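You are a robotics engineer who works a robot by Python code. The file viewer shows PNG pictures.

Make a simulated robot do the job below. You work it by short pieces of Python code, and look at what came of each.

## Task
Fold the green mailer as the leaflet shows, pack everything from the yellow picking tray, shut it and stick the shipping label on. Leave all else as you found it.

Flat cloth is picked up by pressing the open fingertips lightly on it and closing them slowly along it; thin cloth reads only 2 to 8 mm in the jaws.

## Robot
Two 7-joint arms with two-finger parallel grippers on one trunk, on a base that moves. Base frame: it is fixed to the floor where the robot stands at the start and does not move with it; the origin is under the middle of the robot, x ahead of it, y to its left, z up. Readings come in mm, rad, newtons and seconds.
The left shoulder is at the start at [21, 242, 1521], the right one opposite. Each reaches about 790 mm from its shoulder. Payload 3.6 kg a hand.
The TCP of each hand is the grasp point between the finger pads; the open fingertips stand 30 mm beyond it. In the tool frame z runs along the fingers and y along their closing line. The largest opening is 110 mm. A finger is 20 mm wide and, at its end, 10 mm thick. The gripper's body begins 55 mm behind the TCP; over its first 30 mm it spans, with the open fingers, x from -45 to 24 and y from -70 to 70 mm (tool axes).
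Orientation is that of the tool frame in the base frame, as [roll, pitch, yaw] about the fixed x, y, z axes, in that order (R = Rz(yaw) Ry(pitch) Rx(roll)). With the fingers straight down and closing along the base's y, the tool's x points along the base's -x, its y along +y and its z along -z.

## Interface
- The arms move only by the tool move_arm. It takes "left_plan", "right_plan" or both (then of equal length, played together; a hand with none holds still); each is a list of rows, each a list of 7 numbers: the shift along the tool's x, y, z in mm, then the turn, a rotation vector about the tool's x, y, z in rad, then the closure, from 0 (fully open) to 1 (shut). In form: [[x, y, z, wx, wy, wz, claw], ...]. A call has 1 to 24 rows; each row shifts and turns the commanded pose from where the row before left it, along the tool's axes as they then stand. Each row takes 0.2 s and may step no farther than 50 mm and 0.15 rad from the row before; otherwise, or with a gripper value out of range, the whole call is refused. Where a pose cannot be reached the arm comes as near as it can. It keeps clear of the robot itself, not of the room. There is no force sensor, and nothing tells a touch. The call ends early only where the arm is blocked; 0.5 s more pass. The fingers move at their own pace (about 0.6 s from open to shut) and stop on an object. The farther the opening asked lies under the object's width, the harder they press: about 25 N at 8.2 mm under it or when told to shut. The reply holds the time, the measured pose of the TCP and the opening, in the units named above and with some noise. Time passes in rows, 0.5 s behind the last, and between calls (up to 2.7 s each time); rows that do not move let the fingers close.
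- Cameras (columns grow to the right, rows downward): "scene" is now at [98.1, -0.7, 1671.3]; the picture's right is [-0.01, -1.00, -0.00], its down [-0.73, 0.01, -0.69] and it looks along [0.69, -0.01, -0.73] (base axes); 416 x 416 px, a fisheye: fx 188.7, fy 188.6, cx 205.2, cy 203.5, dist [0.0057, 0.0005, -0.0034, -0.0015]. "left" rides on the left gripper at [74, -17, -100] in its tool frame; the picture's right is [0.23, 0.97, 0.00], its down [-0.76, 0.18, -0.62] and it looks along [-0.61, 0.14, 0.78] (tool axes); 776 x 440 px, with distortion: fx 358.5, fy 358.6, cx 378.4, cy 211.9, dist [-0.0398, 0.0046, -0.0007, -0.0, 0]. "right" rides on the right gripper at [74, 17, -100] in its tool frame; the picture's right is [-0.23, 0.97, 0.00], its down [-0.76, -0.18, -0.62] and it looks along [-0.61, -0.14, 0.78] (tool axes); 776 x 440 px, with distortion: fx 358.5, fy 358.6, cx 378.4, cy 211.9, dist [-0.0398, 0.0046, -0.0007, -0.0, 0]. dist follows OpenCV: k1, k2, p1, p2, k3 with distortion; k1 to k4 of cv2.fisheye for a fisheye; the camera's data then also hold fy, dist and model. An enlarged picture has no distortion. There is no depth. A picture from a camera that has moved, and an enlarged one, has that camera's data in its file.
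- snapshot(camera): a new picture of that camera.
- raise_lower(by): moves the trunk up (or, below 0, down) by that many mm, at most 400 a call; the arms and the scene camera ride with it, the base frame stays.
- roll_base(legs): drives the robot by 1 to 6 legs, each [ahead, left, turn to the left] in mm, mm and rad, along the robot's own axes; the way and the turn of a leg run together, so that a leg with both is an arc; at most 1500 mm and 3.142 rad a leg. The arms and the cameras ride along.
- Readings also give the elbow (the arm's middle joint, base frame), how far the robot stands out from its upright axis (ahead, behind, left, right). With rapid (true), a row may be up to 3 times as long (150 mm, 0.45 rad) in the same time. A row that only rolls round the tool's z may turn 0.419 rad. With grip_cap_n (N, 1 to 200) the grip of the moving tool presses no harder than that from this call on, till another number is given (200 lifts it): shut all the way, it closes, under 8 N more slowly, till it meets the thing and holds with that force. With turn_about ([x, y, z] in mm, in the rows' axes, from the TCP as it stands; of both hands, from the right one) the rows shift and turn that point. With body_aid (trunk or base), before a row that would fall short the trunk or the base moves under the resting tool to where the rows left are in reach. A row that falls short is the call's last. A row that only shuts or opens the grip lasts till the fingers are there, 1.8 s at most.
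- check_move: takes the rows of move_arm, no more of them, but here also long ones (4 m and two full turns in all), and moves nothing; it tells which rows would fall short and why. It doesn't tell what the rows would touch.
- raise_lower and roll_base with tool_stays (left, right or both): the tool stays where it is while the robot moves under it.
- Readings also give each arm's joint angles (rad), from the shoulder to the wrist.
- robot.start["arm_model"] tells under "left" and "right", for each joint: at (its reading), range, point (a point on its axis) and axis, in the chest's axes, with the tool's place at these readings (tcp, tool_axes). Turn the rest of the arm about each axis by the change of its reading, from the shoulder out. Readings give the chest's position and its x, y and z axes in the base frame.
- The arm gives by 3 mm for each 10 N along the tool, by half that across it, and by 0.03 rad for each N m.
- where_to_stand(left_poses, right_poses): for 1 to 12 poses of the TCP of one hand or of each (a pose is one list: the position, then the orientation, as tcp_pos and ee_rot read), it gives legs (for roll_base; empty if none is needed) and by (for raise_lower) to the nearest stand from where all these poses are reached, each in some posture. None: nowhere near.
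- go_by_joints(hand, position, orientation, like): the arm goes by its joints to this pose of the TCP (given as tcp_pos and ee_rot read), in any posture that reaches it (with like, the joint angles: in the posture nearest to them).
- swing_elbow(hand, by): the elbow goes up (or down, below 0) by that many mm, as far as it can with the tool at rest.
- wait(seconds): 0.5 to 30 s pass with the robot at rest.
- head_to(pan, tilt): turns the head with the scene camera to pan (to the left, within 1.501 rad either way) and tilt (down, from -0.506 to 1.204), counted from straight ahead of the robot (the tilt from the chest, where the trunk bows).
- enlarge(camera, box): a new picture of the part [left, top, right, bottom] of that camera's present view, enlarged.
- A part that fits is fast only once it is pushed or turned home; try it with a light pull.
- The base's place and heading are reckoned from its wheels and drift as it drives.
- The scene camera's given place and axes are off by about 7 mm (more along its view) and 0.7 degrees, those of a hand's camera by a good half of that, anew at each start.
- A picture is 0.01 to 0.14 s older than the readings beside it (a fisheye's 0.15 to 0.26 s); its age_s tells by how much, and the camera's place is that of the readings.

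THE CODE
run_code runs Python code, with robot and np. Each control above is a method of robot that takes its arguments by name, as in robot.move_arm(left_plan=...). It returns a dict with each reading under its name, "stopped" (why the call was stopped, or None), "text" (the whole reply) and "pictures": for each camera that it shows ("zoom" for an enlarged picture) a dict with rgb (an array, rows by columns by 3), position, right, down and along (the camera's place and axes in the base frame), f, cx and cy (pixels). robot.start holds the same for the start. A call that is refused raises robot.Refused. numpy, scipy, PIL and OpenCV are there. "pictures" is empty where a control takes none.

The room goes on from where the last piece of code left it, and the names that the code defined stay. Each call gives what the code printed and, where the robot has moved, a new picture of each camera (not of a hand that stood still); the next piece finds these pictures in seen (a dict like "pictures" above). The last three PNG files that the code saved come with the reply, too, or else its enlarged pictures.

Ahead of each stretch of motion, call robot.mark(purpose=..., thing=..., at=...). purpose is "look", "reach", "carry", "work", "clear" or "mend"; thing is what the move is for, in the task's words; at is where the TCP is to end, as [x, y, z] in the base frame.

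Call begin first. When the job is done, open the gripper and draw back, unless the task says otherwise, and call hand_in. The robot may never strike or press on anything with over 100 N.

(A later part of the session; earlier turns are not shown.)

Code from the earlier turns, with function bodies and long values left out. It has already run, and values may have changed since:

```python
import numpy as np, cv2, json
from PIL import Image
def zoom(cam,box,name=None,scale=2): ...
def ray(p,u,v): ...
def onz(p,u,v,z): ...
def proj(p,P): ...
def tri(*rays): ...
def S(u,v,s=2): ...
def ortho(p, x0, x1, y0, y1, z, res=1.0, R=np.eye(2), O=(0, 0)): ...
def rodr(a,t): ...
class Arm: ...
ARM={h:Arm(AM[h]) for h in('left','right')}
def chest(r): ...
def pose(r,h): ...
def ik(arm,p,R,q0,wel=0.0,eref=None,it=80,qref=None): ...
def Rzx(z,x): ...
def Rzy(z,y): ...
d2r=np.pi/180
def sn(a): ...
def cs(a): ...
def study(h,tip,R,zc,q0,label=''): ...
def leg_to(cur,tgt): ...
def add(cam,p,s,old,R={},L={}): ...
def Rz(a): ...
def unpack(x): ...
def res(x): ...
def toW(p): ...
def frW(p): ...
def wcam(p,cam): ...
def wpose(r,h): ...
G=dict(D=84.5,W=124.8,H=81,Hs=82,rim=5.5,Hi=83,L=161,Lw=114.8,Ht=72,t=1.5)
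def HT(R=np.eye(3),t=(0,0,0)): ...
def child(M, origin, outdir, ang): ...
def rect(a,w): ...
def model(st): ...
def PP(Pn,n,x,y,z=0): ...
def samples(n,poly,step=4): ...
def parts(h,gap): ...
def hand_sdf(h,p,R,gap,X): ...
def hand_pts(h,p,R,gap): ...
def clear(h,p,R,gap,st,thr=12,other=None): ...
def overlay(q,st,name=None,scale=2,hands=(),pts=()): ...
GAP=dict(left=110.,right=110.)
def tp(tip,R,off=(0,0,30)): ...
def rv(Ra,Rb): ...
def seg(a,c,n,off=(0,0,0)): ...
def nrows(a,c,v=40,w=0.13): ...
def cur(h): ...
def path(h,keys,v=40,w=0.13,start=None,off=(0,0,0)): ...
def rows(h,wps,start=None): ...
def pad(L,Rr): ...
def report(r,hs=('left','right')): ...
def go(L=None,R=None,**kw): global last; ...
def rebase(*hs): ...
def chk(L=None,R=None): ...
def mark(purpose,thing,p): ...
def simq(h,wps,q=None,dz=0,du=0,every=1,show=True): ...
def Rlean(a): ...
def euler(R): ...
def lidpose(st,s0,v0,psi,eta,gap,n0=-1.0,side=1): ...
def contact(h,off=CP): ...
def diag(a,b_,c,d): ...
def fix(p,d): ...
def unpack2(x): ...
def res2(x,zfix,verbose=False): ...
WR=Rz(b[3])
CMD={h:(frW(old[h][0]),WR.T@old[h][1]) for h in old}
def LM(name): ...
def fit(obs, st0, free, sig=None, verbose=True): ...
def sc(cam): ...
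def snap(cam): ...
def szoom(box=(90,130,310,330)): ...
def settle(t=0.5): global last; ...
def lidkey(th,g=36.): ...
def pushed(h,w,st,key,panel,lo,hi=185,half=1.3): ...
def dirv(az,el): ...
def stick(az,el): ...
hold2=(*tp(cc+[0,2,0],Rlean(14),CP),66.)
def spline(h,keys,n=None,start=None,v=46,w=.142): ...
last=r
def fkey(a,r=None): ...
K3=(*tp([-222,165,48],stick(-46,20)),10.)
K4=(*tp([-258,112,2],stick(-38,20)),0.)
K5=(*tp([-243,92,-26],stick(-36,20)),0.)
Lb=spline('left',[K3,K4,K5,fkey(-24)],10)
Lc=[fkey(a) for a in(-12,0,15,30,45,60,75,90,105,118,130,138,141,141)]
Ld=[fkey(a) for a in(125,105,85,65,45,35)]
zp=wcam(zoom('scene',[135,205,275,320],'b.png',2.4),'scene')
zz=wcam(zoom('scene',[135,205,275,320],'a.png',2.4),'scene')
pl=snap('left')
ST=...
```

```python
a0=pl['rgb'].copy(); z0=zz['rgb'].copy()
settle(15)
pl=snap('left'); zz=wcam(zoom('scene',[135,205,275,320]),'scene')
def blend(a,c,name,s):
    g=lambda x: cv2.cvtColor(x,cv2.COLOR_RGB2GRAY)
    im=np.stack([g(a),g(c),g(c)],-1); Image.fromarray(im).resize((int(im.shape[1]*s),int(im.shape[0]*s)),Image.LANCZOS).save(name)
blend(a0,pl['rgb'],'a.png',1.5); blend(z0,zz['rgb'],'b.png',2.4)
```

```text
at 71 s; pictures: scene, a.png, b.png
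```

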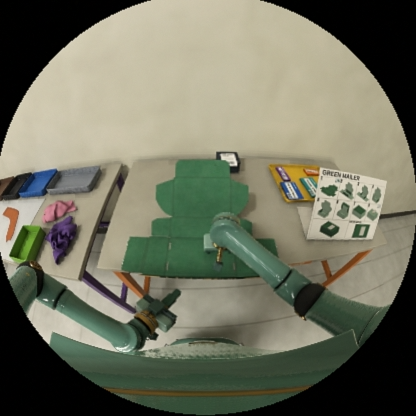

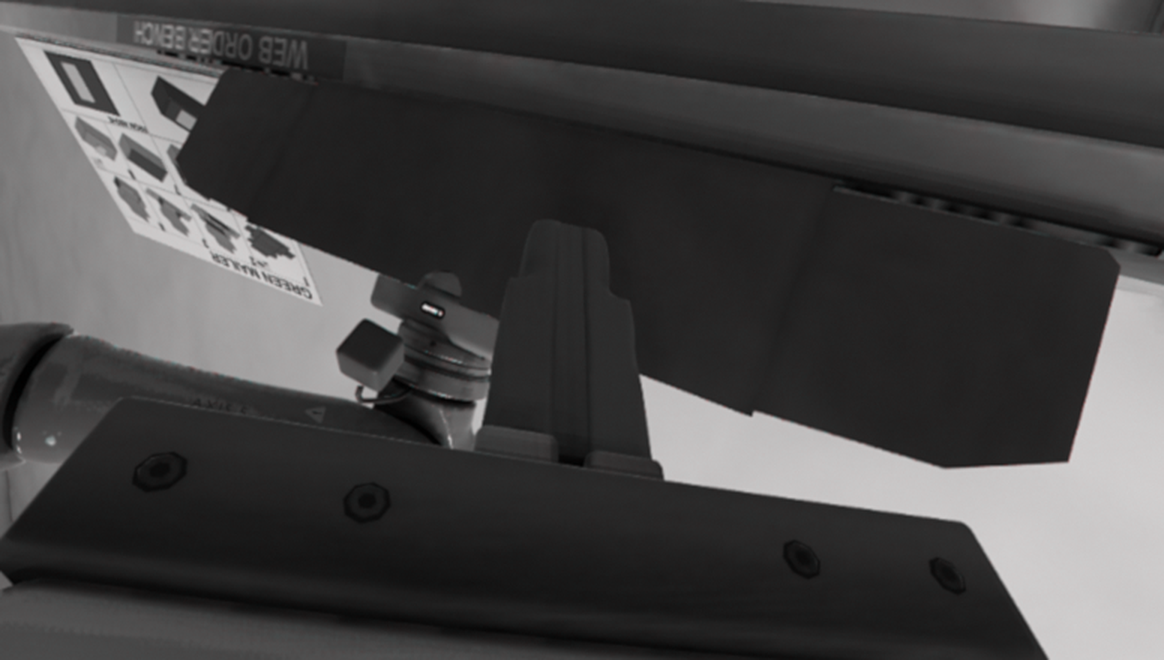

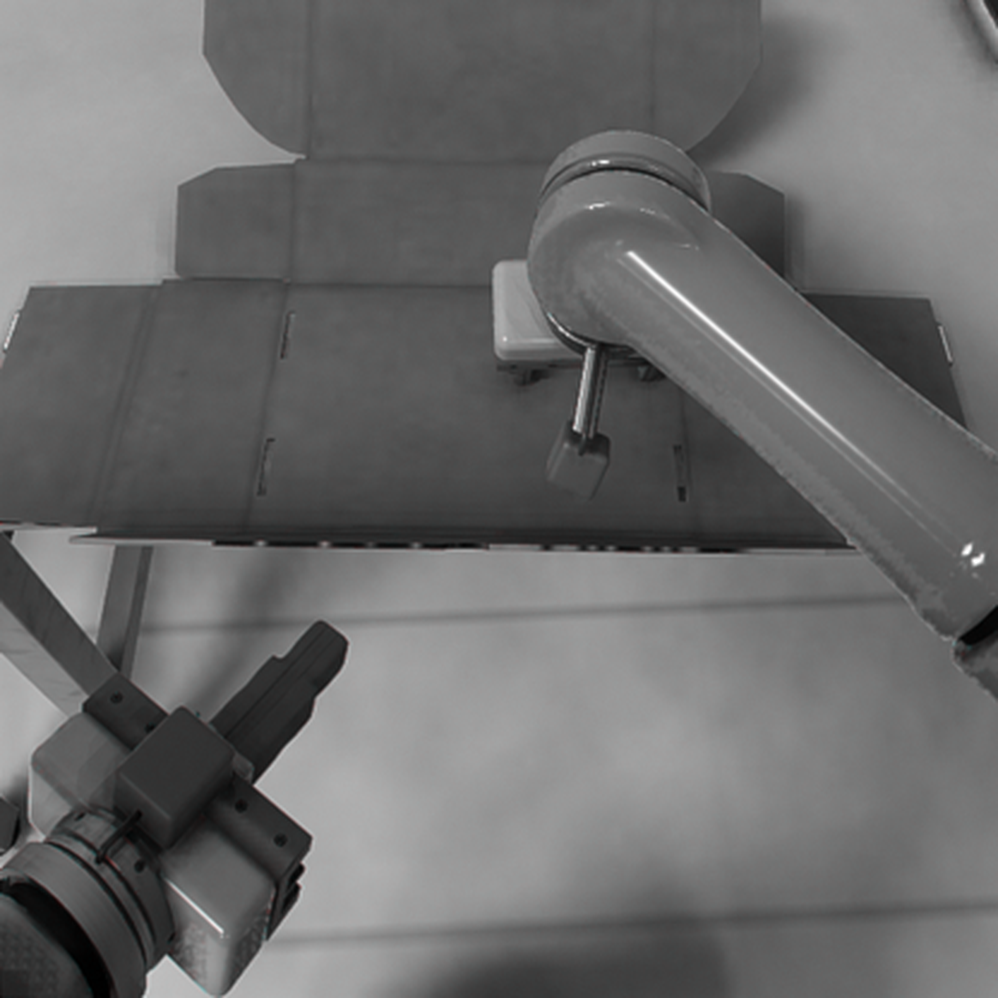

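```python
def parts(h,gap):
    s=-1 if h=='left' else 1; g=gap/2; B={}
    for k,n in((1,'+'),(-1,'-')):
        B['tip'+n]=((0,k*(g+5),15),(10,5,15)); B['fin'+n]=((0,k*(g+8),-27),(10.5,8,28))
    B['body']=((0,0,-85),(25,70,30)); B['boss']=((-35,0,-85),(13,22,26)); B['neck']=((0,0,-135),(42,42,25)); B['cam']=((85,s*19,-113),(20,20,20)); B['stalk']=((55,s*12,-128),(30,10,10))
    return B
def BF(st): return Rz(st.get('yaw',0)*d2r),np.array([st.get('u',0),st.get('v',0),0.])
def inbox(w,st=None):
    Rb,ob=BF(st or ST); return (ob+Rb@w[0],Rb@w[1],w[2])
def fkey(a,r=62,v=62):
    el=np.interp(a,[40,100,170],[50,56,68]); R=stick(-30,el)
    return inbox((*tp([-G['D']-r*cs(a),v,1.5+r*sn(a)],R),0.))
def jpath(h,q1,st,other=None,n=12):
    q0=np.array(last[h+'_joint angles']); c,C=chest(last)
    for t in np.linspace(0,1,n):
        p,R,P,A=ARM[h].fk(q0+(np.array(q1)-q0)*t); p=frW(c+C@p); R=WR.T@C@R
        print(np.round(p),np.round(R[:,2],2).tolist(),'elb',np.round(frW(c+C@P[3])),clear(h,p,R,GAP[h],st,thr=25,other=other))
def ikw(h,w,q0,elbow=None):
    c,C=chest(last); a=(ARM[h],C.T@(toW(w[0])-c),C.T@WR@w[1])
    if elbow is not None: q0=ik(*a,q0,0.02,C.T@(toW(elbow)-c))[0]
    q,ep,eo,P=ik(*a,q0); return q,ep,eo,frW(c+C@P[3])
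T0=fkey(40,r=75)
for el in([-480,330,170],[-400,420,230],[-300,420,300]):
    q,ep,eo,E=ikw('left',T0,[0,0.4,-0.6,2.1,0.3,-1.2,0.5],el); print(np.round(q,2).tolist(),round(ep,1),E)
    jpath('left',q,ST,('right',*cur('right')))
```

```text
[-0.15, 0.43, -0.71, 2.27, 0.34, -1.34, 0.68] 0.0 [-510.6  360.5  180.2]
[-228.   90.   49.] [0.75, -0.54, -0.39] elb [-297.  427.  276.] 
[-251.   26.   91.] [0.64, -0.74, -0.22] elb [-309.  419.  260.] 
[-277.  -20.  133.] [0.5, -0.87, -0.06] elb [-324.  412.  244.] 
[-303.  -52.  168.] [0.35, -0.94, 0.06] elb [-339.  405.  230.] 
[-325.  -72.  191.] [0.21, -0.97, 0.11] elb [-357.  398.  217.] 
[-338.  -85.  200.] [0.11, -0.99, 0.09] elb [-376.  391.  206.] 
[-339.  -91.  195.] [0.06, -1.0, 0.01] elb [-396.  385.  197.] 
[-328.  -88.  178.] [0.08, -0.99, -0.13] elb [-417.  379.  189.] 
[-304.  -74.  153.] [0.17, -0.94, -0.3] elb [-439.  374.  184.] 
[-272.  -42.  124.] [0.3, -0.83, -0.48] elb [-462.  369.  180.] 
[-240.    9.   95.] [0.43, -0.63, -0.64] elb [-486.  365.  179.] 
[-216.   81.   73.] [0.54, -0.35, -0.77] elb [-511.  360.  180.] tip+/F:22
[0.3, 0.7, -1.22, 2.27, 0.32, -1.37, 1.24] 0.0 [-397.2  425.5  220.9]
[-228.   90.   49.] [0.75, -0.54, -0.39] elb [-297.  427.  276.] 
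[-249.   39.   85.] [0.63, -0.74, -0.24] elb [-305.  426.  269.] 
[-277.    2.  117.] [0.47, -0.88, -0.12] elb [-313.  425.  262.] 
[-308.  -23.  140.] [0.29, -0.96, -0.04] elb [-321.  425.  255.] 
[-336.  -38.  151.] [0.11, -0.99, -0.04] elb [-330.  424.  249.] 
[-357.  -44.  148.] [-0.02, -0.99, -0.1] elb [-339.  424.  244.] 
[-366.  -43.  134.] [-0.1, -0.97, -0.22] elb [-348.  424.  239.] 
[-360.  -36.  114.] [-0.09, -0.92, -0.37] elb [-357.  424.  234.] 
[-339.  -22.   92.] [-0.01, -0.84, -0.54] elb [-367.  424.  230.] 
[-304.    2.   74.] [0.14, -0.73, -0.67] elb [-377.  424.  227.] 
[-261.   36.   67.] [0.33, -0.56, -0.76] elb [-387.  425.  223.] 
[-216.   81.   73.] [0.54, -0.35, -0.77] elb [-397.  426.  221.] tip+/F:22
[0.87, 0.72, -1.85, 2.27, 0.32, -1.42, 1.76] 0.0 [-287.6  426.8  284.9]
[-228.   90.   49.] [0.75, -0.54, -0.39] elb [-297.  427.  276.] 
[-250.   44.   82.] [0.61, -0.75, -0.26] elb [-296.  427.  277.] 
[-282.   11.  109.] [0.41, -0.9, -0.16] elb [-295.  427.  278.] 
[-319.   -9.  124.] [0.19, -0.97, -0.12] elb [-294.  427.  278.] 
[-353.  -17.  126.] [-0.02, -0.99, -0.15] elb [-294.  427.  279.] 
[-379.  -14.  116.] [-0.18, -0.95, -0.25] elb [-293.  427.  280.] 
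[-390.   -4.   96.] [-0.27, -0.88, -0.4] elb [-292.  427.  281.] 
[-384.   10.   73.] [-0.26, -0.78, -0.57] elb [-291.  427.  282.] 
[-359.   26.   53.] [-0.15, -0.68, -0.72] elb [-290.  427.  282.] 
[-319.   44.   44.] [0.04, -0.57, -0.82] elb [-289.  427.  283.] 
[-269.   62.   49.] [0.28, -0.46, -0.84] elb [-288.  427.  284.] 
[-216.   81.   73.] [0.54, -0.35, -0.77] elb [-288.  427.  285.] tip+/F:22
at 71 s; pictures: none, as the robot has not moved
```

```python
def swivels(h,w,n=24):
    c,C=chest(last); s=1 if h=='left' else -1
    Sh=frW(c+C@ARM[h].pt[1]); Wr=w[0]-190*w[1][:,2]; d=Wr-Sh; L=np.linalg.norm(d); d/=L
    a=(313.6**2-289.5**2+L*L)/(2*L); rr=np.sqrt(max(313.6**2-a*a,0))
    e1=np.array([0,0,-1.]);e1-=d*(e1@d);e1/=np.linalg.norm(e1); e2=np.cross(d,e1); e2*=np.sign(e2[1]*s)
    out=[]
    for ph in range(-15,106,15):
        E=Sh+d*a+rr*(e1*cs(ph)+e2*sn(ph)); row=f'{ph} {np.round(E)}'
        for q0 in([0,0.4,-0.6,2.1,0.3,-1.2,0.5],[0,0.4,-0.6,2.1,1.8,-1.2,-1],[0.5,0.6,-1.5,2.1,1.8,1.3,-1.6],[0.5,0.6,-1.5,2.1,-1.8,1.3,-1.6]):
            q,ep,eo,E2=ikw(h,w,q0,E)
            if ep<1 and eo<.01 and np.linalg.norm(E2-E)<25:
                t=str(np.round(q,1).tolist())
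                if t not in row: row+=' | '+t
        print(row)
swivels('left',cur('left'))
print(); swivels('left',T0)
```

```text
-15 [-636.  270.  206.] | [-0.6, 0.1, -0.2, 2.0, 1.0, -0.5, -1.0]
0 [-613.  328.  203.] | [-0.5, 0.3, -0.4, 2.0, 0.6, -0.3, -0.4]
15 [-576.  378.  206.] | [-0.4, 0.5, -0.6, 2.0, -0.3, -0.3, 0.6] | [-0.4, 0.5, -0.6, 2.0, 2.7, 0.3, -2.7]
30 [-528.  418.  213.] | [-0.2, 0.6, -0.8, 2.0, -0.8, -0.4, 1.2] | [-0.2, 0.6, -0.8, 2.0, 2.2, 0.4, -2.1]
45 [-472.  444.  225.] | [-0.0, 0.8, -1.1, 2.0, -0.8, -0.7, 1.6] | [-0.0, 0.8, -1.1, 2.0, 2.0, 0.7, -1.9]
60 [-412.  455.  240.] | [0.3, 0.8, -1.5, 2.0, -0.8, -0.9, 1.9] | [0.3, 0.8, -1.5, 2.0, 1.9, 0.9, -1.8]
75 [-352.  449.  258.] | [0.6, 0.8, -1.9, 2.0, -0.7, -1.1, 2.1] | [0.6, 0.8, -1.9, 2.0, 1.8, 1.1, -1.7]
90 [-296.  427.  277.] | [0.9, 0.7, -2.2, 2.0, -0.6, -1.4, 2.3] | [0.9, 0.7, -2.2, 2.0, 1.8, 1.4, -1.6]
105 [-248.  391.  296.] | [1.1, 0.6, -2.5, 2.0, -0.4, -1.6, 2.5] | [1.1, 0.6, -2.5, 2.0, 1.8, 1.6, -1.5]

-15 [-587.  248.  180.] | [-0.4, 0.0, -0.4, 2.3, 0.4, -1.3, 0.1]
0 [-556.  307.  174.] | [-0.3, 0.2, -0.5, 2.3, 0.4, -1.3, 0.4]
15 [-512.  359.  180.] | [-0.2, 0.4, -0.7, 2.3, 0.3, -1.3, 0.7]
30 [-460.  399.  194.] | [0.0, 0.6, -0.9, 2.3, 0.3, -1.3, 0.9] | [0.0, 0.6, -0.9, 2.3, 2.7, 1.3, -3.0]
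45 [-402.  424.  218.] | [0.3, 0.7, -1.2, 2.3, 0.3, -1.4, 1.2] | [0.3, 0.7, -1.2, 2.3, 2.7, 1.4, -2.7]
60 [-343.  434.  249.] | [0.6, 0.7, -1.5, 2.3, 0.3, -1.4, 1.5] | [0.6, 0.7, -1.5, 2.3, 2.7, 1.4, -2.4]
75 [-286.  427.  286.] | [0.9, 0.7, -1.9, 2.3, 0.3, -1.4, 1.8] | [0.9, 0.7, -1.9, 2.3, 2.7, 1.4, -2.2]
90 [-236.  403.  324.] | [1.1, 0.6, -2.1, 2.3, 0.3, -1.4, 2.0] | [1.1, 0.6, -2.1, 2.3, 2.6, 1.4, -1.9]
105 [-196.  365.  363.] | [1.4, 0.5, -2.4, 2.3, 0.3, -1.5, 2.3] | [1.3, 0.5, -2.4, 2.3, 2.6, 1.5, -1.7]
at 71 s; pictures: none, as the robot has not moved
```

```python
def jpath(h,q1,st,other=None,n=10,q0=None):
    q0=np.array(last[h+'_joint angles'] if q0 is None else q0); c,C=chest(last)
    for t in np.linspace(0,1,n):
        p,R,P,A=ARM[h].fk(q0+(np.array(q1)-q0)*t); p=frW(c+C@p); R=WR.T@C@R
        print(np.round(p),np.round(R[:,2],2).tolist(),'elb',np.round(frW(c+C@P[3])),clear(h,p,R,GAP[h],st,thr=25,other=other))
qa=ikw('left',cur('left'),[-0.2,0.6,-0.8,2.0,2.2,0.4,-2.1],[-535,412,212])[0]
qb=ikw('left',T0,[0,0.4,-0.6,2.1,0.3,-1.2,0.5],[-460,399,194])[0]
print(np.round(qa,2).tolist(),np.round(qb,2).tolist()); jpath('left',qb,ST,q0=qa)
print('direct, to a pose further left')
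T1=inbox((*tp([-150,130,75],stick(-30,55)),0.))
for el in([-560,330,175],[-480,400,190]):
    qb2=ikw('left',T1,[0,0.4,-0.6,2.1,0.3,-1.2,0.5],el)[0]; print(np.round(qb2,2).tolist()); jpath('left',qb2,ST)
```

```text
[-0.27, 0.62, -0.78, 2.04, 2.22, 0.4, -2.18] [0.03, 0.58, -0.92, 2.27, 0.32, -1.35, 0.94]
[-228.   90.   49.] [0.75, -0.54, -0.39] elb [-536.  413.  212.] 
[-229.   57.   91.] [0.7, -0.68, -0.22] elb [-528.  411.  209.] 
[-244.   27.  120.] [0.58, -0.81, -0.12] elb [-519.  410.  206.] 
[-267.    4.  132.] [0.42, -0.9, -0.11] elb [-511.  408.  204.] 
[-288.   -9.  129.] [0.28, -0.94, -0.18] elb [-503.  406.  202.] 
[-300.  -12.  113.] [0.19, -0.93, -0.32] elb [-494.  405.  200.] 
[-299.   -3.   92.] [0.17, -0.86, -0.49] elb [-486.  403.  198.] 
[-283.   16.   74.] [0.23, -0.73, -0.64] elb [-477.  402.  197.] 
[-253.   45.   65.] [0.36, -0.56, -0.75] elb [-469.  400.  196.] 
[-216.   81.   73.] [0.54, -0.35, -0.77] elb [-460.  399.  195.] tip+/F:22
direct, to a pose further left
[-0.34, 0.29, -0.31, 2.42, 0.66, -1.57, 0.36]
[-228.   90.   49.] [0.75, -0.54, -0.39] elb [-297.  427.  276.] 
[-256.    3.  111.] [0.6, -0.78, -0.17] elb [-314.  413.  251.] 
[-284.  -52.  175.] [0.43, -0.9, 0.04] elb [-335.  400.  229.] 
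[-305.  -81.  225.] [0.27, -0.95, 0.17] elb [-360.  387.  210.] 
[-314.  -93.  253.] [0.16, -0.97, 0.2] elb [-389.  376.  194.] 
[-307.  -93.  256.] [0.12, -0.99, 0.11] elb [-420.  365.  182.] 
[-282.  -76.  234.] [0.18, -0.98, -0.07] elb [-453.  355.  175.] 
[-248.  -35.  194.] [0.31, -0.9, -0.32] elb [-489.  346.  172.] 
[-221.   40.  144.] [0.44, -0.68, -0.59] elb [-525.  338.  175.] 
[-220.  148.  100.] [0.48, -0.31, -0.82] elb [-563.  330.  183.] 
[-0.18, 0.62, -0.55, 2.42, 0.62, -1.47, 0.71]
[-228.   90.   49.] [0.75, -0.54, -0.39] elb [-297.  427.  276.] 
[-253.   20.  102.] [0.61, -0.76, -0.2] elb [-315.  423.  259.] 
[-280.  -25.  153.] [0.45, -0.89, -0.03] elb [-334.  419.  243.] 
[-304.  -50.  190.] [0.28, -0.96, 0.07] elb [-355.  417.  230.] 
[-320.  -60.  207.] [0.14, -0.99, 0.06] elb [-378.  415.  220.] 
[-323.  -58.  202.] [0.07, -1.0, -0.05] elb [-402.  413.  212.] 
[-309.  -42.  180.] [0.09, -0.97, -0.24] elb [-427.  413.  206.] 
[-280.   -5.  148.] [0.2, -0.86, -0.46] elb [-453.  413.  204.] 
[-246.   58.  118.] [0.35, -0.65, -0.68] elb [-479.  414.  204.] 
[-220.  148.  100.] [0.48, -0.31, -0.82] elb [-506.  416.  208.]
at 71 s; pictures: none, as the robot has not moved
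```

```python
mark('mend','left wrist posture for the front wall',T0[0])
r=robot.swing_elbow(hand='left',by=-64); last=r; report(r,('left',))
r=robot.go_by_joints(hand='left',position=[float(t) for t in toW(T0[0])],orientation=euler(T0[1]),like=[float(t) for t in qb]); last=r
CMD['left']=T0[:2]; report(r)
th=60
for a in(50,70,90,120,140,155,165,168,170):
    w=fkey(a); th=pushed('left',w,ST,'F','F',th); print(a,th,clear('left',*w,dict(ST,F=th),other=('right',*wpose(last,'right'),66)),'||',clear('right',*wpose(last,'right'),66,dict(ST,F=th)))
```

```text
t 72.5 stopped: None | []
 left: tcp [-227.1   89.6   51.5] err [ 0.6 -0.6  2.1] rot [-3.  1.  6.] gap 0.0 q [-0.176, 0.682, -0.911, 2.044, 2.08, 0.503, -2.021] elbow [-509.  425.  217.]
t 75.8 stopped: None | []
 left: tcp [-216.5   79.8   72.2] err [-0.1 -0.7 -0.5] rot [-3. -1.  1.] gap 0.0 q [-0.007, 0.564, -0.881, 2.267, 0.323, -1.335, 0.899] elbow [-468.  395.  193.]
 right: tcp [-51.8 -66.6  32.9] err [-0.7  1.4  3.9] rot [-2. -7. -9.] gap 65.8 q [0.562, 0.119, -0.803, 1.461, 0.843, -1.866, 1.351] elbow [-312. -259.  201.]
50 64.0 tip+/F:2 tip-/F:6 fin+/F:7 || tip+/base:0 tip-/base:1 tip+/TABLE:1 tip-/TABLE:1
70 83.0 tip+/F:2 tip-/F:7 || tip+/base:0 tip-/base:1 tip+/TABLE:1 tip-/TABLE:1
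90 101.0 tip+/F:1 tip-/F:6 || tip+/base:0 tip-/base:1 tip+/TABLE:1 tip-/TABLE:1
120 128.0 tip+/F:2 tip-/F:6 || tip+/base:0 tip-/base:1 tip+/TABLE:1 tip-/TABLE:1
140 145.0 tip+/F:2 tip-/F:5 || tip+/base:0 tip-/base:1 tip+/TABLE:1 tip-/TABLE:1
155 159.0 tip+/F:2 tip-/F:3 || tip+/base:0 tip-/base:1 tip+/TABLE:1 tip-/TABLE:1 fin+/F:11 tip+/F:12
165 169.0 tip+/F:2 tip-/F:2 || tip+/base:0 tip-/base:1 tip+/TABLE:1 tip-/TABLE:1 tip+/F:11
168 172.0 tip+/F:1 tip-/F:2 tip+/base:9 tip-/base:9 tip+/TABLE:11 tip-/TABLE:11 || tip+/base:0 tip-/base:1 tip+/TABLE:1 tip-/TABLE:1 tip+/F:11
170 175.0 tip+/F:2 tip-/F:3 tip+/base:7 tip-/base:7 tip+/TABLE:9 tip-/TABLE:9 || tip+/base:0 tip-/base:1 tip+/TABLE:1 tip-/TABLE:1 tip+/F:12
at 76 s; pictures: scene, left
```

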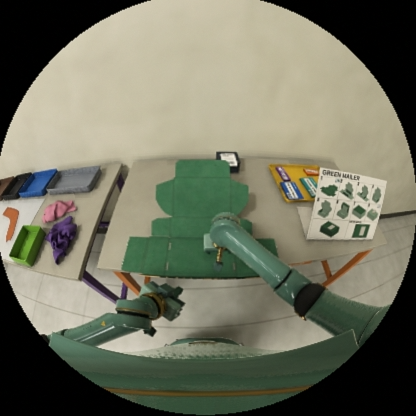

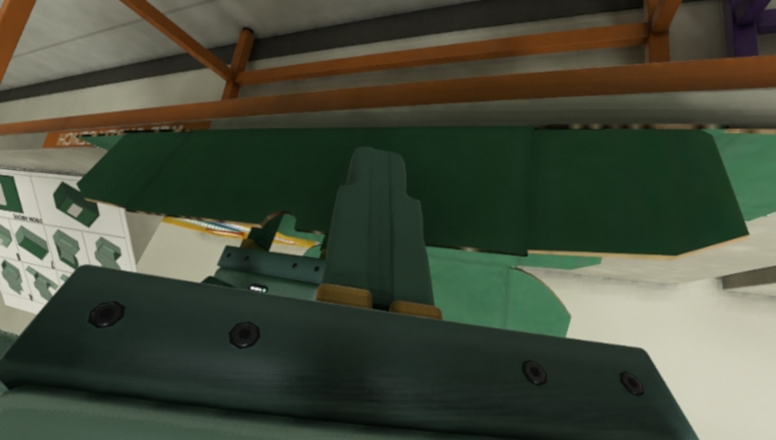

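```python
Lc=[fkey(52,68),fkey(66),fkey(82),fkey(98),fkey(114),fkey(128),fkey(140),fkey(150)]
hold3=(CMD['right'][0]+[0,0,-1.5],CMD['right'][1],66.)
chk(L=Lc+[fkey(170)])
mark('work','front wall of the green mailer',fkey(170)[0]); r=go(L=Lc,R=[hold3])
```

```text
9 rows: every row is in reach
t 77.9 stopped: None | []
 left: tcp [-104.4   69.3   65.3] err [-4.4 -2.1  5.7] rot [-13.  -5.   0.] gap 0.0 q [0.367, 0.353, -0.796, 1.899, 0.834, -1.669, 0.826] elbow [-362.  331.  189.]
 right: tcp [-51.6 -66.5  32.8] err [-0.5  1.5  5.3] rot [-2. -8. -9.] gap 65.8 q [0.564, 0.117, -0.805, 1.45, 0.838, -1.857, 1.347] elbow [-313. -255.  202.]
at 78 s; pictures: scene, left
```

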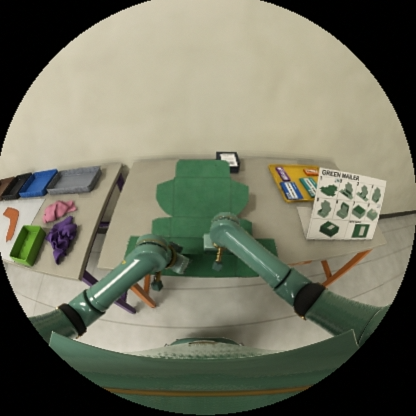

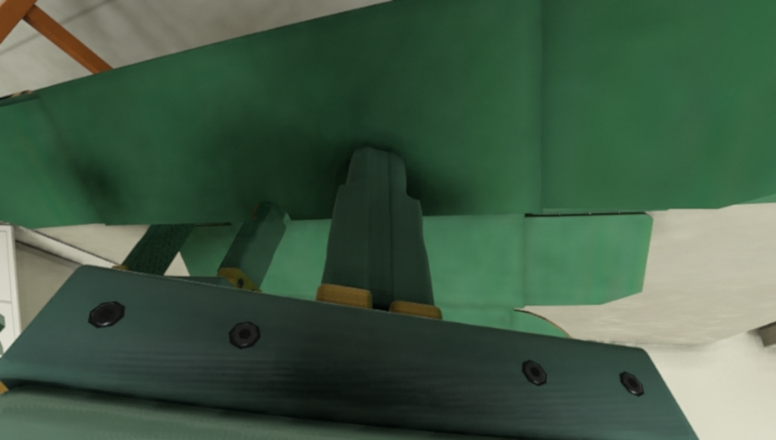

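```python
report(settle())
pl=snap('left'); Image.fromarray(pl['rgb']).resize((1164,660),Image.LANCZOS).save('b.png')
zz=wcam(zoom('scene',[135,205,275,320],'a.png',2.4),'scene')
print(pushed('left',(*wpose(last,'left'),0),ST,'F','F',130))
```

```text
t 79.0 stopped: None | []
 left: tcp [-104.7   69.8   63.7] err [-4.6 -1.6  4.1] rot [-12.  -7.  -2.] gap 0.0 q [0.368, 0.353, -0.798, 1.894, 0.829, -1.662, 0.822] elbow [-362.  331.  189.]
 right: tcp [-51.6 -66.5  32.8] err [-0.5  1.5  5.3] rot [-2. -7. -9.] gap 65.8 q [0.564, 0.115, -0.805, 1.452, 0.84, -1.859, 1.349] elbow [-313. -255.  202.]
149.0
at 79 s; pictures: scene, b.png, a.png
```

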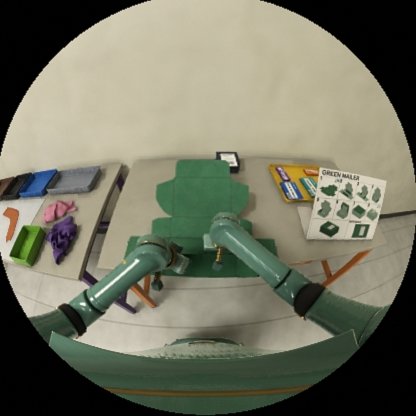

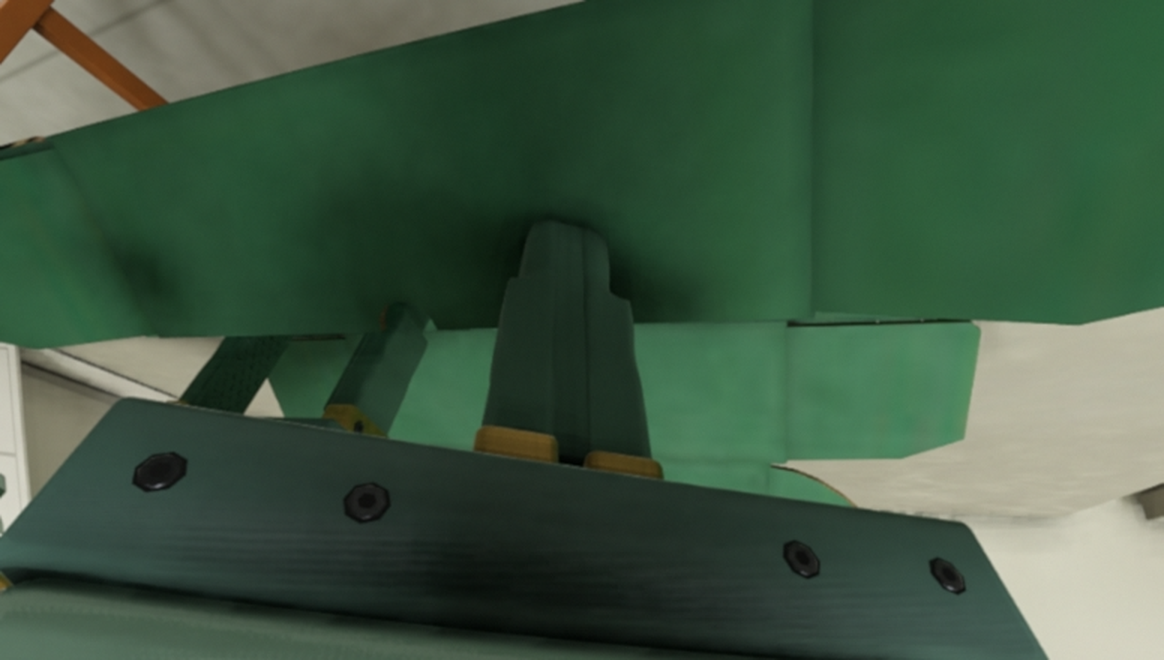

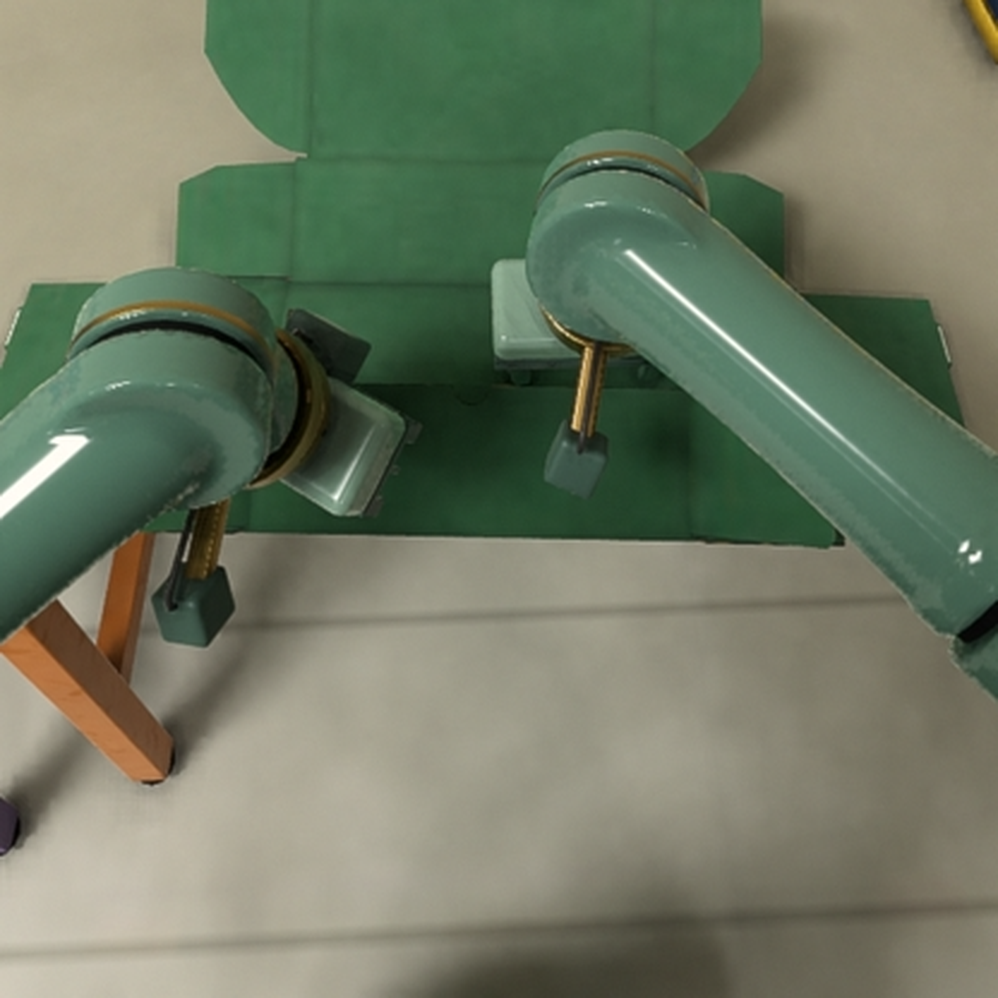

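```python
S2=fit([(zz,2.4,dict(baseBL=(289,277),innBL=(32,284),innBR=(930,300),eBtipL=(179,184),eBtipR=(784,195),dustBL=(205,51),dustBR=(762,63),thumbL=(468,404))),
        (wcam(pl,'left'),1.5,dict(frontCL=(815,318),eFchL=(1085,324),eFchR=(37,348),frontCR=(157,337),baseFR=(52,148),baseBL=(788,324),eBtipL=(964,440),eBchL=(905,457)))],dict(ST,F=146),['u','v','yaw','w','F','B','eFL','eFR'],sig=dict(w=1.5))
_=overlay(wcam(pl,'left'),S2,'b.png',1.5)
_=zoom('right',[0,0,776,440],'a.png',1.3)
```

```text
{'u': '-58.9+-0.7', 'v': '0.5+-0.5', 'yaw': '-3.0+-0.1', 'w': '-0.8+-0.8', 'F': '144.2+-0.9', 'B': '38.1+-0.9', 'eFL': '-22.1+-2.0', 'eFR': '-18.9+-1.3'}
   {'baseBL': (2, 0), 'innBL': (0, -1), 'innBR': (-1, -4), 'eBtipL': (1, -3), 'eBtipR': (-1, -5), 'dustBL': (-1, 0), 'dustBR': (0, -4), 'thumbL': (3, 0)}
   {'frontCL': (0, -2), 'eFchL': (3, 0), 'eFchR': (0, -1), 'frontCR': (0, -1), 'baseFR': (-4, -5), 'baseBL': (1, 0), 'eBtipL': (0, -1), 'eBchL': (-2, 0)}
at 79 s; pictures: b.png, a.png
```

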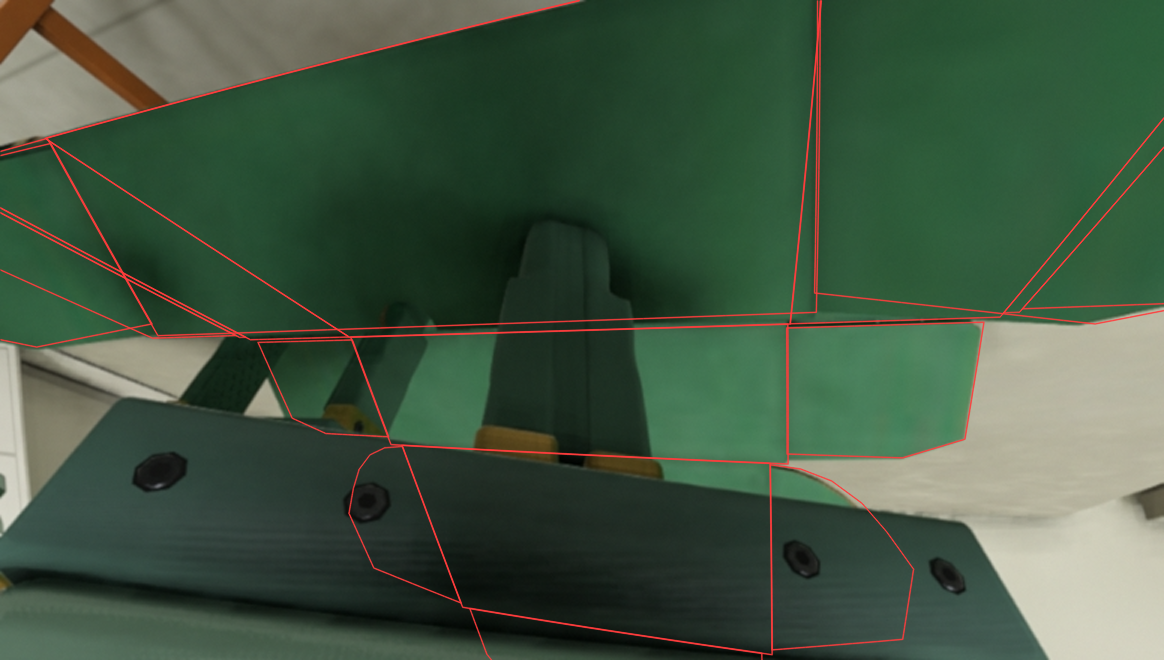

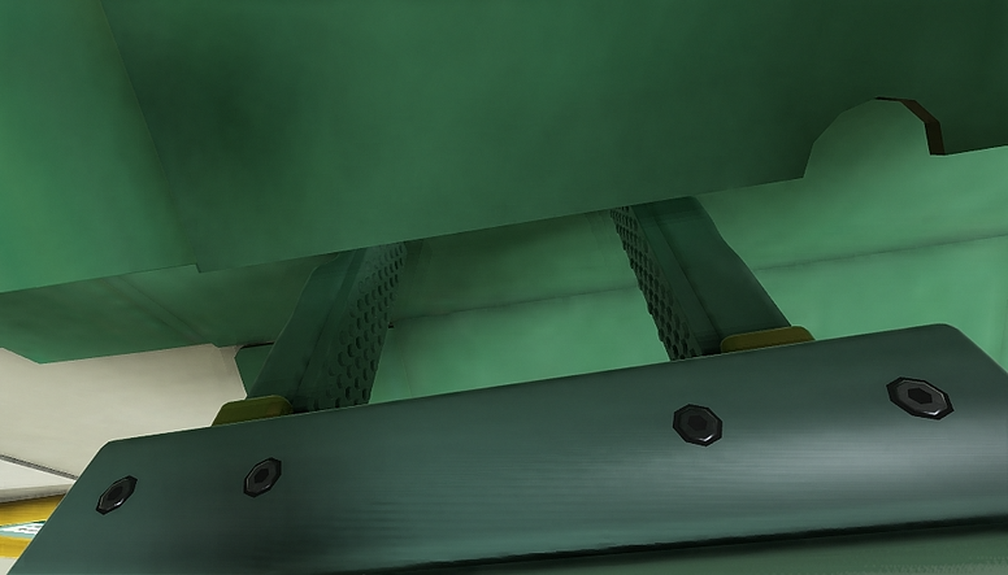

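```python
ST.update(u=S2['u']-1,v=S2['v'],yaw=S2['yaw'],B=37.5)
p,R=wpose(last,'left')
r=go(L=[(p+0.25*(CMD['left'][0]-p),CMD['left'][1],0.)])
report(settle(10),('left',))
Ld=[fkey(a) for a in(125,108,90,72)]+[fkey(56,68),fkey(44,74)]
r=go(L=Ld); settle(1)
pl=snap('left'); Image.fromarray(pl['rgb']).resize((1164,660),Image.LANCZOS).save('b.png')
zz=wcam(zoom('scene',[135,205,275,320],'a.png',2.4),'scene')
```

```text
t 79.7 stopped: None | []
 left: tcp [-106.4   68.8   65.5] err [-2.9 -1.4  2.8] rot [-7. -5.  1.] gap 0.0 q [0.365, 0.349, -0.798, 1.906, 0.829, -1.684, 0.836] elbow [-359.  331.  188.]
 right: tcp [-51.5 -66.4  32.8] err [-0.4  1.6  5.3] rot [-2. -3. -7.] gap 65.8 q [0.564, 0.117, -0.803, 1.452, 0.841, -1.862, 1.349] elbow [-313. -255.  202.]
t 89.7 stopped: None | []
 left: tcp [-106.7   68.9   65.5] err [-3.2 -1.3  2.8] rot [-6. -6.  2.] gap 0.0 q [0.365, 0.349, -0.798, 1.908, 0.829, -1.684, 0.838] elbow [-359.  331.  188.]
t 91.9 stopped: None | []
 left: tcp [-212.    79.8   76.4] err [-2.2 -0.3  0.4] rot [-3. -0.  2.] gap 0.0 q [0.017, 0.559, -0.881, 2.274, 0.36, -1.375, 0.908] elbow [-461.  391.  189.]
 right: tcp [-51.4 -66.4  32.8] err [-0.3  1.6  5.3] rot [-2. -3. -7.] gap 65.8 q [0.564, 0.117, -0.803, 1.456, 0.845, -1.866, 1.351] elbow [-315. -251.  203.]
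at 93 s; pictures: scene, left, b.png, a.png
```

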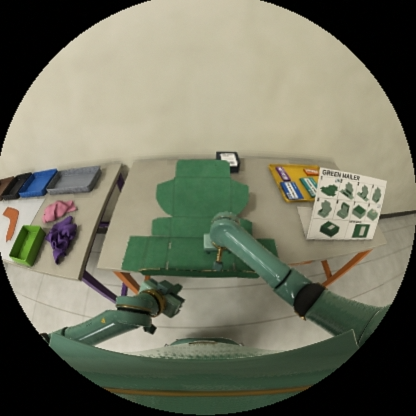

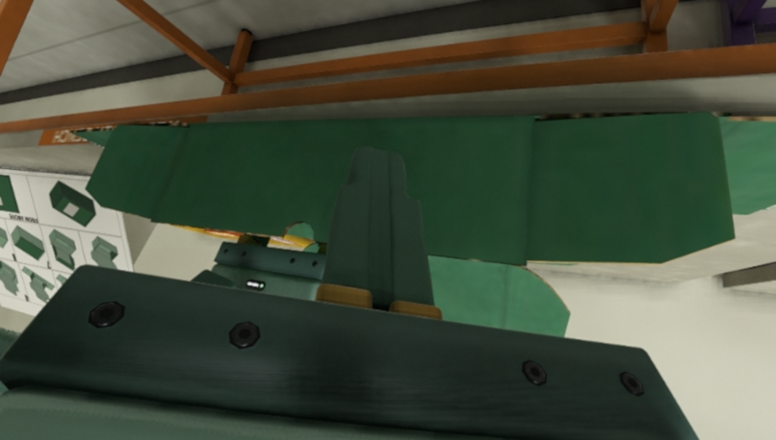

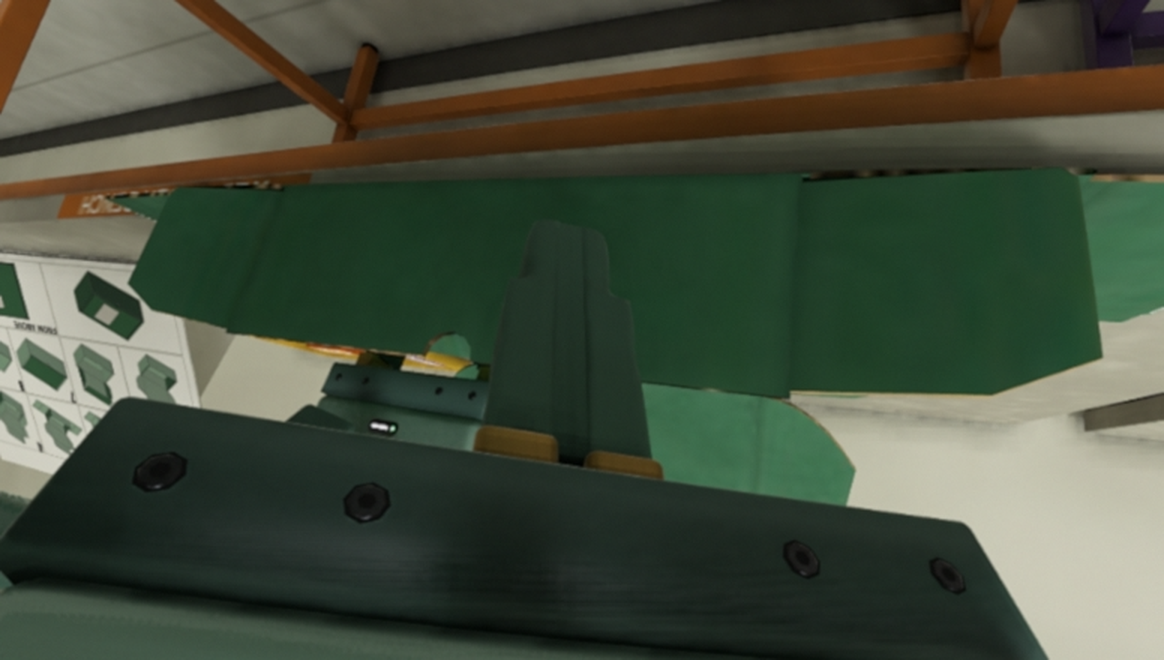

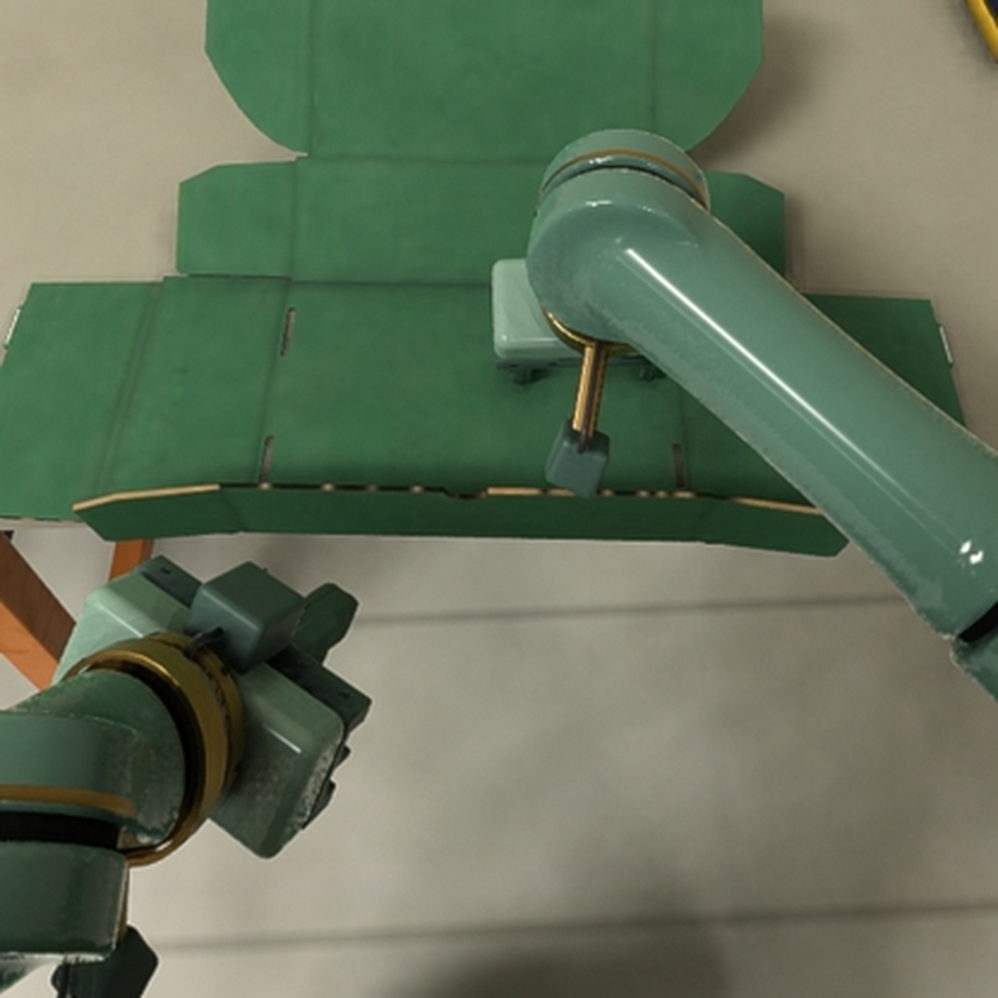

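```python
_LM=LM
def model(st):
    g=lambda k: st.get(k,0.0)
    M=HT(Rz(g('yaw')*d2r),(g('u'),g('v'),g('w')+G['t']))
    if g('tilt') or g('roll'):
        e=np.array([st.get('pivot',-119),0,0]); Rt=rodr([0,1,0],-g('tilt')*d2r)@rodr([1,0,0],g('roll')*d2r); M=HT(Rt,e-Rt@e)@M
    D,W=G['D'],G['W']; Pn={'base':(M,np.array([(-D,-W),(D,-W),(D,W),(-D,W)]))}
    ear=np.array([(0,2),(77,2),(77,62),(52,74.3),(0,77.5)],float)
    for n,s in(('F',-1),('B',1)):
        Mw=child(M,(s*D,0,0),(s,0,0),g(n)); Pn[n]=(Mw,rect(G['H']-(1.5 if n=='F' else 0),W-1))
        for sd,k in(('L',1),('R',-1)):
            yy=k*s; Pn['e'+n+sd]=(child(Mw,(0,yy*(W-1.5),0),(0,yy,0),g('e'+n+sd)),ear*[1,-yy])
    Ml=child(Pn['B'][0],(G['H'],0,0),(1,0,0),g('lid')); Pn['lid']=(Ml,rect(G['L'],G['Lw']))
    dust=np.array([(0,1),(15,3),(30,10),(45,24),(58,43),(73,69),(73,127),(0,154)],float)
    for sd,k in(('L',1),('R',-1)):
        Pn['d'+sd]=(child(Ml,(0,k*G['Lw'],0),(0,k,0),g('d'+sd)),dust*[1,-k])
        Mo=child(M,(0,k*W,0),(0,k,0),g('s'+sd)); Pn['s'+sd]=(Mo,rect(G['Hs'],84))
        i1=st.get('r'+sd,g('i'+sd)/2)
        Mr=child(Mo,(G['Hs'],0,0),(1,0,0),i1); Pn['r'+sd]=(Mr,rect(G['rim'],80))
        Pn['i'+sd]=(child(Mr,(G['rim'],0,0),(1,0,0),g('i'+sd)-i1),rect(G['Hi'],77))
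    Ht=G['Ht']; Pn['tuck']=(child(Ml,(G['L'],0,0),(1,0,0),g('tuck')),np.array([(0,-108),(Ht-15,-108),(Ht-4,-104),(Ht,-93),(Ht,93),(Ht-4,104),(Ht-15,108),(0,108)],float))
    return Pn
G.update(Hi=81.5,Hs=82,rim=5.5)
def LM(name):
    n,sd=name[:-1],name[-1]; k=1 if sd=='L' else -1
    T={'frontC':('F',79.5,-k*(G['W']-1)),'eFtip':('eF'+sd,77,k*62),'eFch':('eF'+sd,52,k*74.3),'eFlow':('eF'+sd,76,k*3),
       'eBtip':('eB'+sd,77,-k*62),'eBch':('eB'+sd,52,-k*74.3),'eBlow':('eB'+sd,76,-k*3),'innF':('i'+sd,G['Hi'],k*76.5),'innB':('i'+sd,G['Hi'],-k*76.5)}
    return T[n] if n in T else _LM(name)
ST=fit([(zz,2.4,dict(baseBL=(289,278),slotBL=(289,332),innBL=(32,284),innBR=(930,299),eBtipL=(179,184),eBtipR=(784,195),dustBL=(205,51),dustBR=(762,63),eFtipL=(73,509),eFchL=(116,497),frontCL=(220,487),frontCR=(731,500),eFlowL=(106,541),eFlowR=(838,555))),
        (wcam(pl,'left'),1.5,dict(frontCL=(790,397),eFchL=(993,393),eFtipL=(1102,357),eFlowL=(1072,172),eFtipR=(128,284),frontCR=(227,332),baseFL=(803,177)))],dict(ST,F=85),['u','v','yaw','w','F','B','eFL','eFR'],sig=dict(w=1.5))
_=overlay(wcam(pl,'left'),ST,'b.png',1.5)
```

```text
{'u': '-61.0+-0.5', 'v': '0.5+-0.3', 'yaw': '-3.1+-0.1', 'w': '-0.4+-0.4', 'F': '84.5+-0.5', 'B': '36.9+-1.1', 'eFL': '-3.2+-0.6', 'eFR': '-4.2+-0.6'}
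   {'baseBL': (2, 0), 'slotBL': (0, 1), 'innBL': (0, 0), 'innBR': (1, -1), 'eBtipL': (2, -1), 'eBtipR': (0, -3), 'dustBL': (0, 1), 'dustBR': (1, -2), 'eFtipL': (1, -1), 'eFchL': (2, 0), 'frontCL': (1, 1), 'frontCR': (-6, -2), 'eFlowL': (2, 0), 'eFlowR': (-1, 0)}
   {'frontCL': (0, 0), 'eFchL': (1, 2), 'eFtipL': (1, 2), 'eFlowL': (2, -1), 'eFtipR': (0, 0), 'frontCR': (-2, -1), 'baseFL': (2, -2)}
at 93 s; pictures: b.png
```

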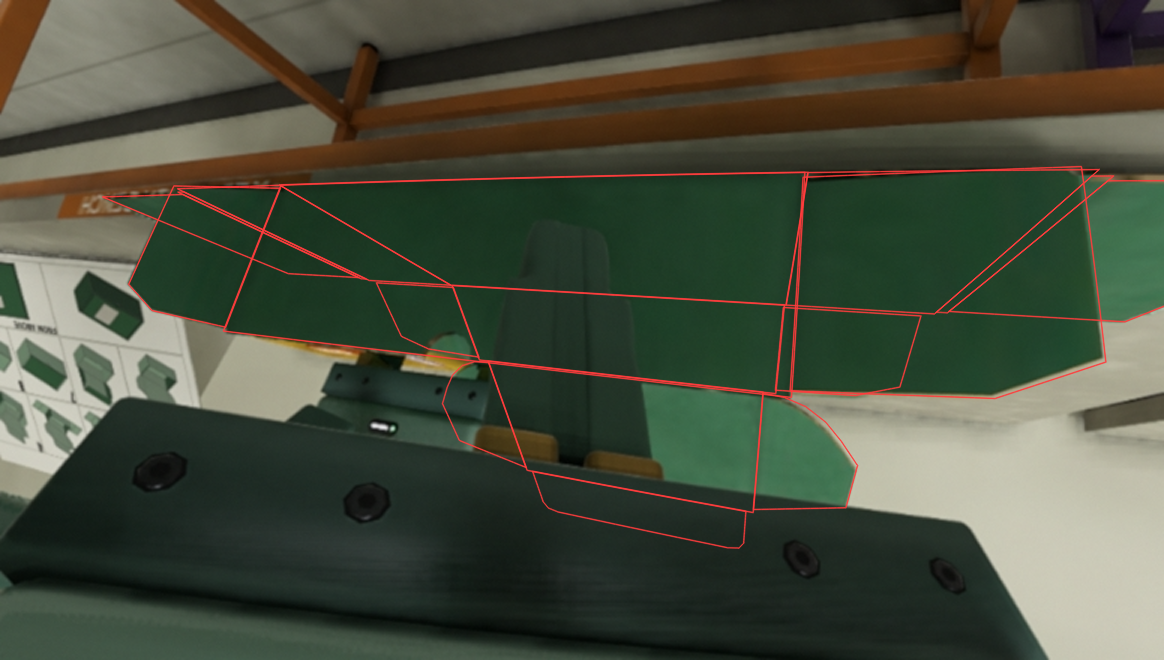

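```python
a0=pl['rgb'].copy(); z0=zz['rgb'].copy()
settle(12)
pl=snap('left'); zz=wcam(zoom('scene',[135,205,275,320]),'scene')
blend(z0,zz['rgb'],'b.png',2.4)
```

```text
at 105 s; pictures: scene, b.png
```

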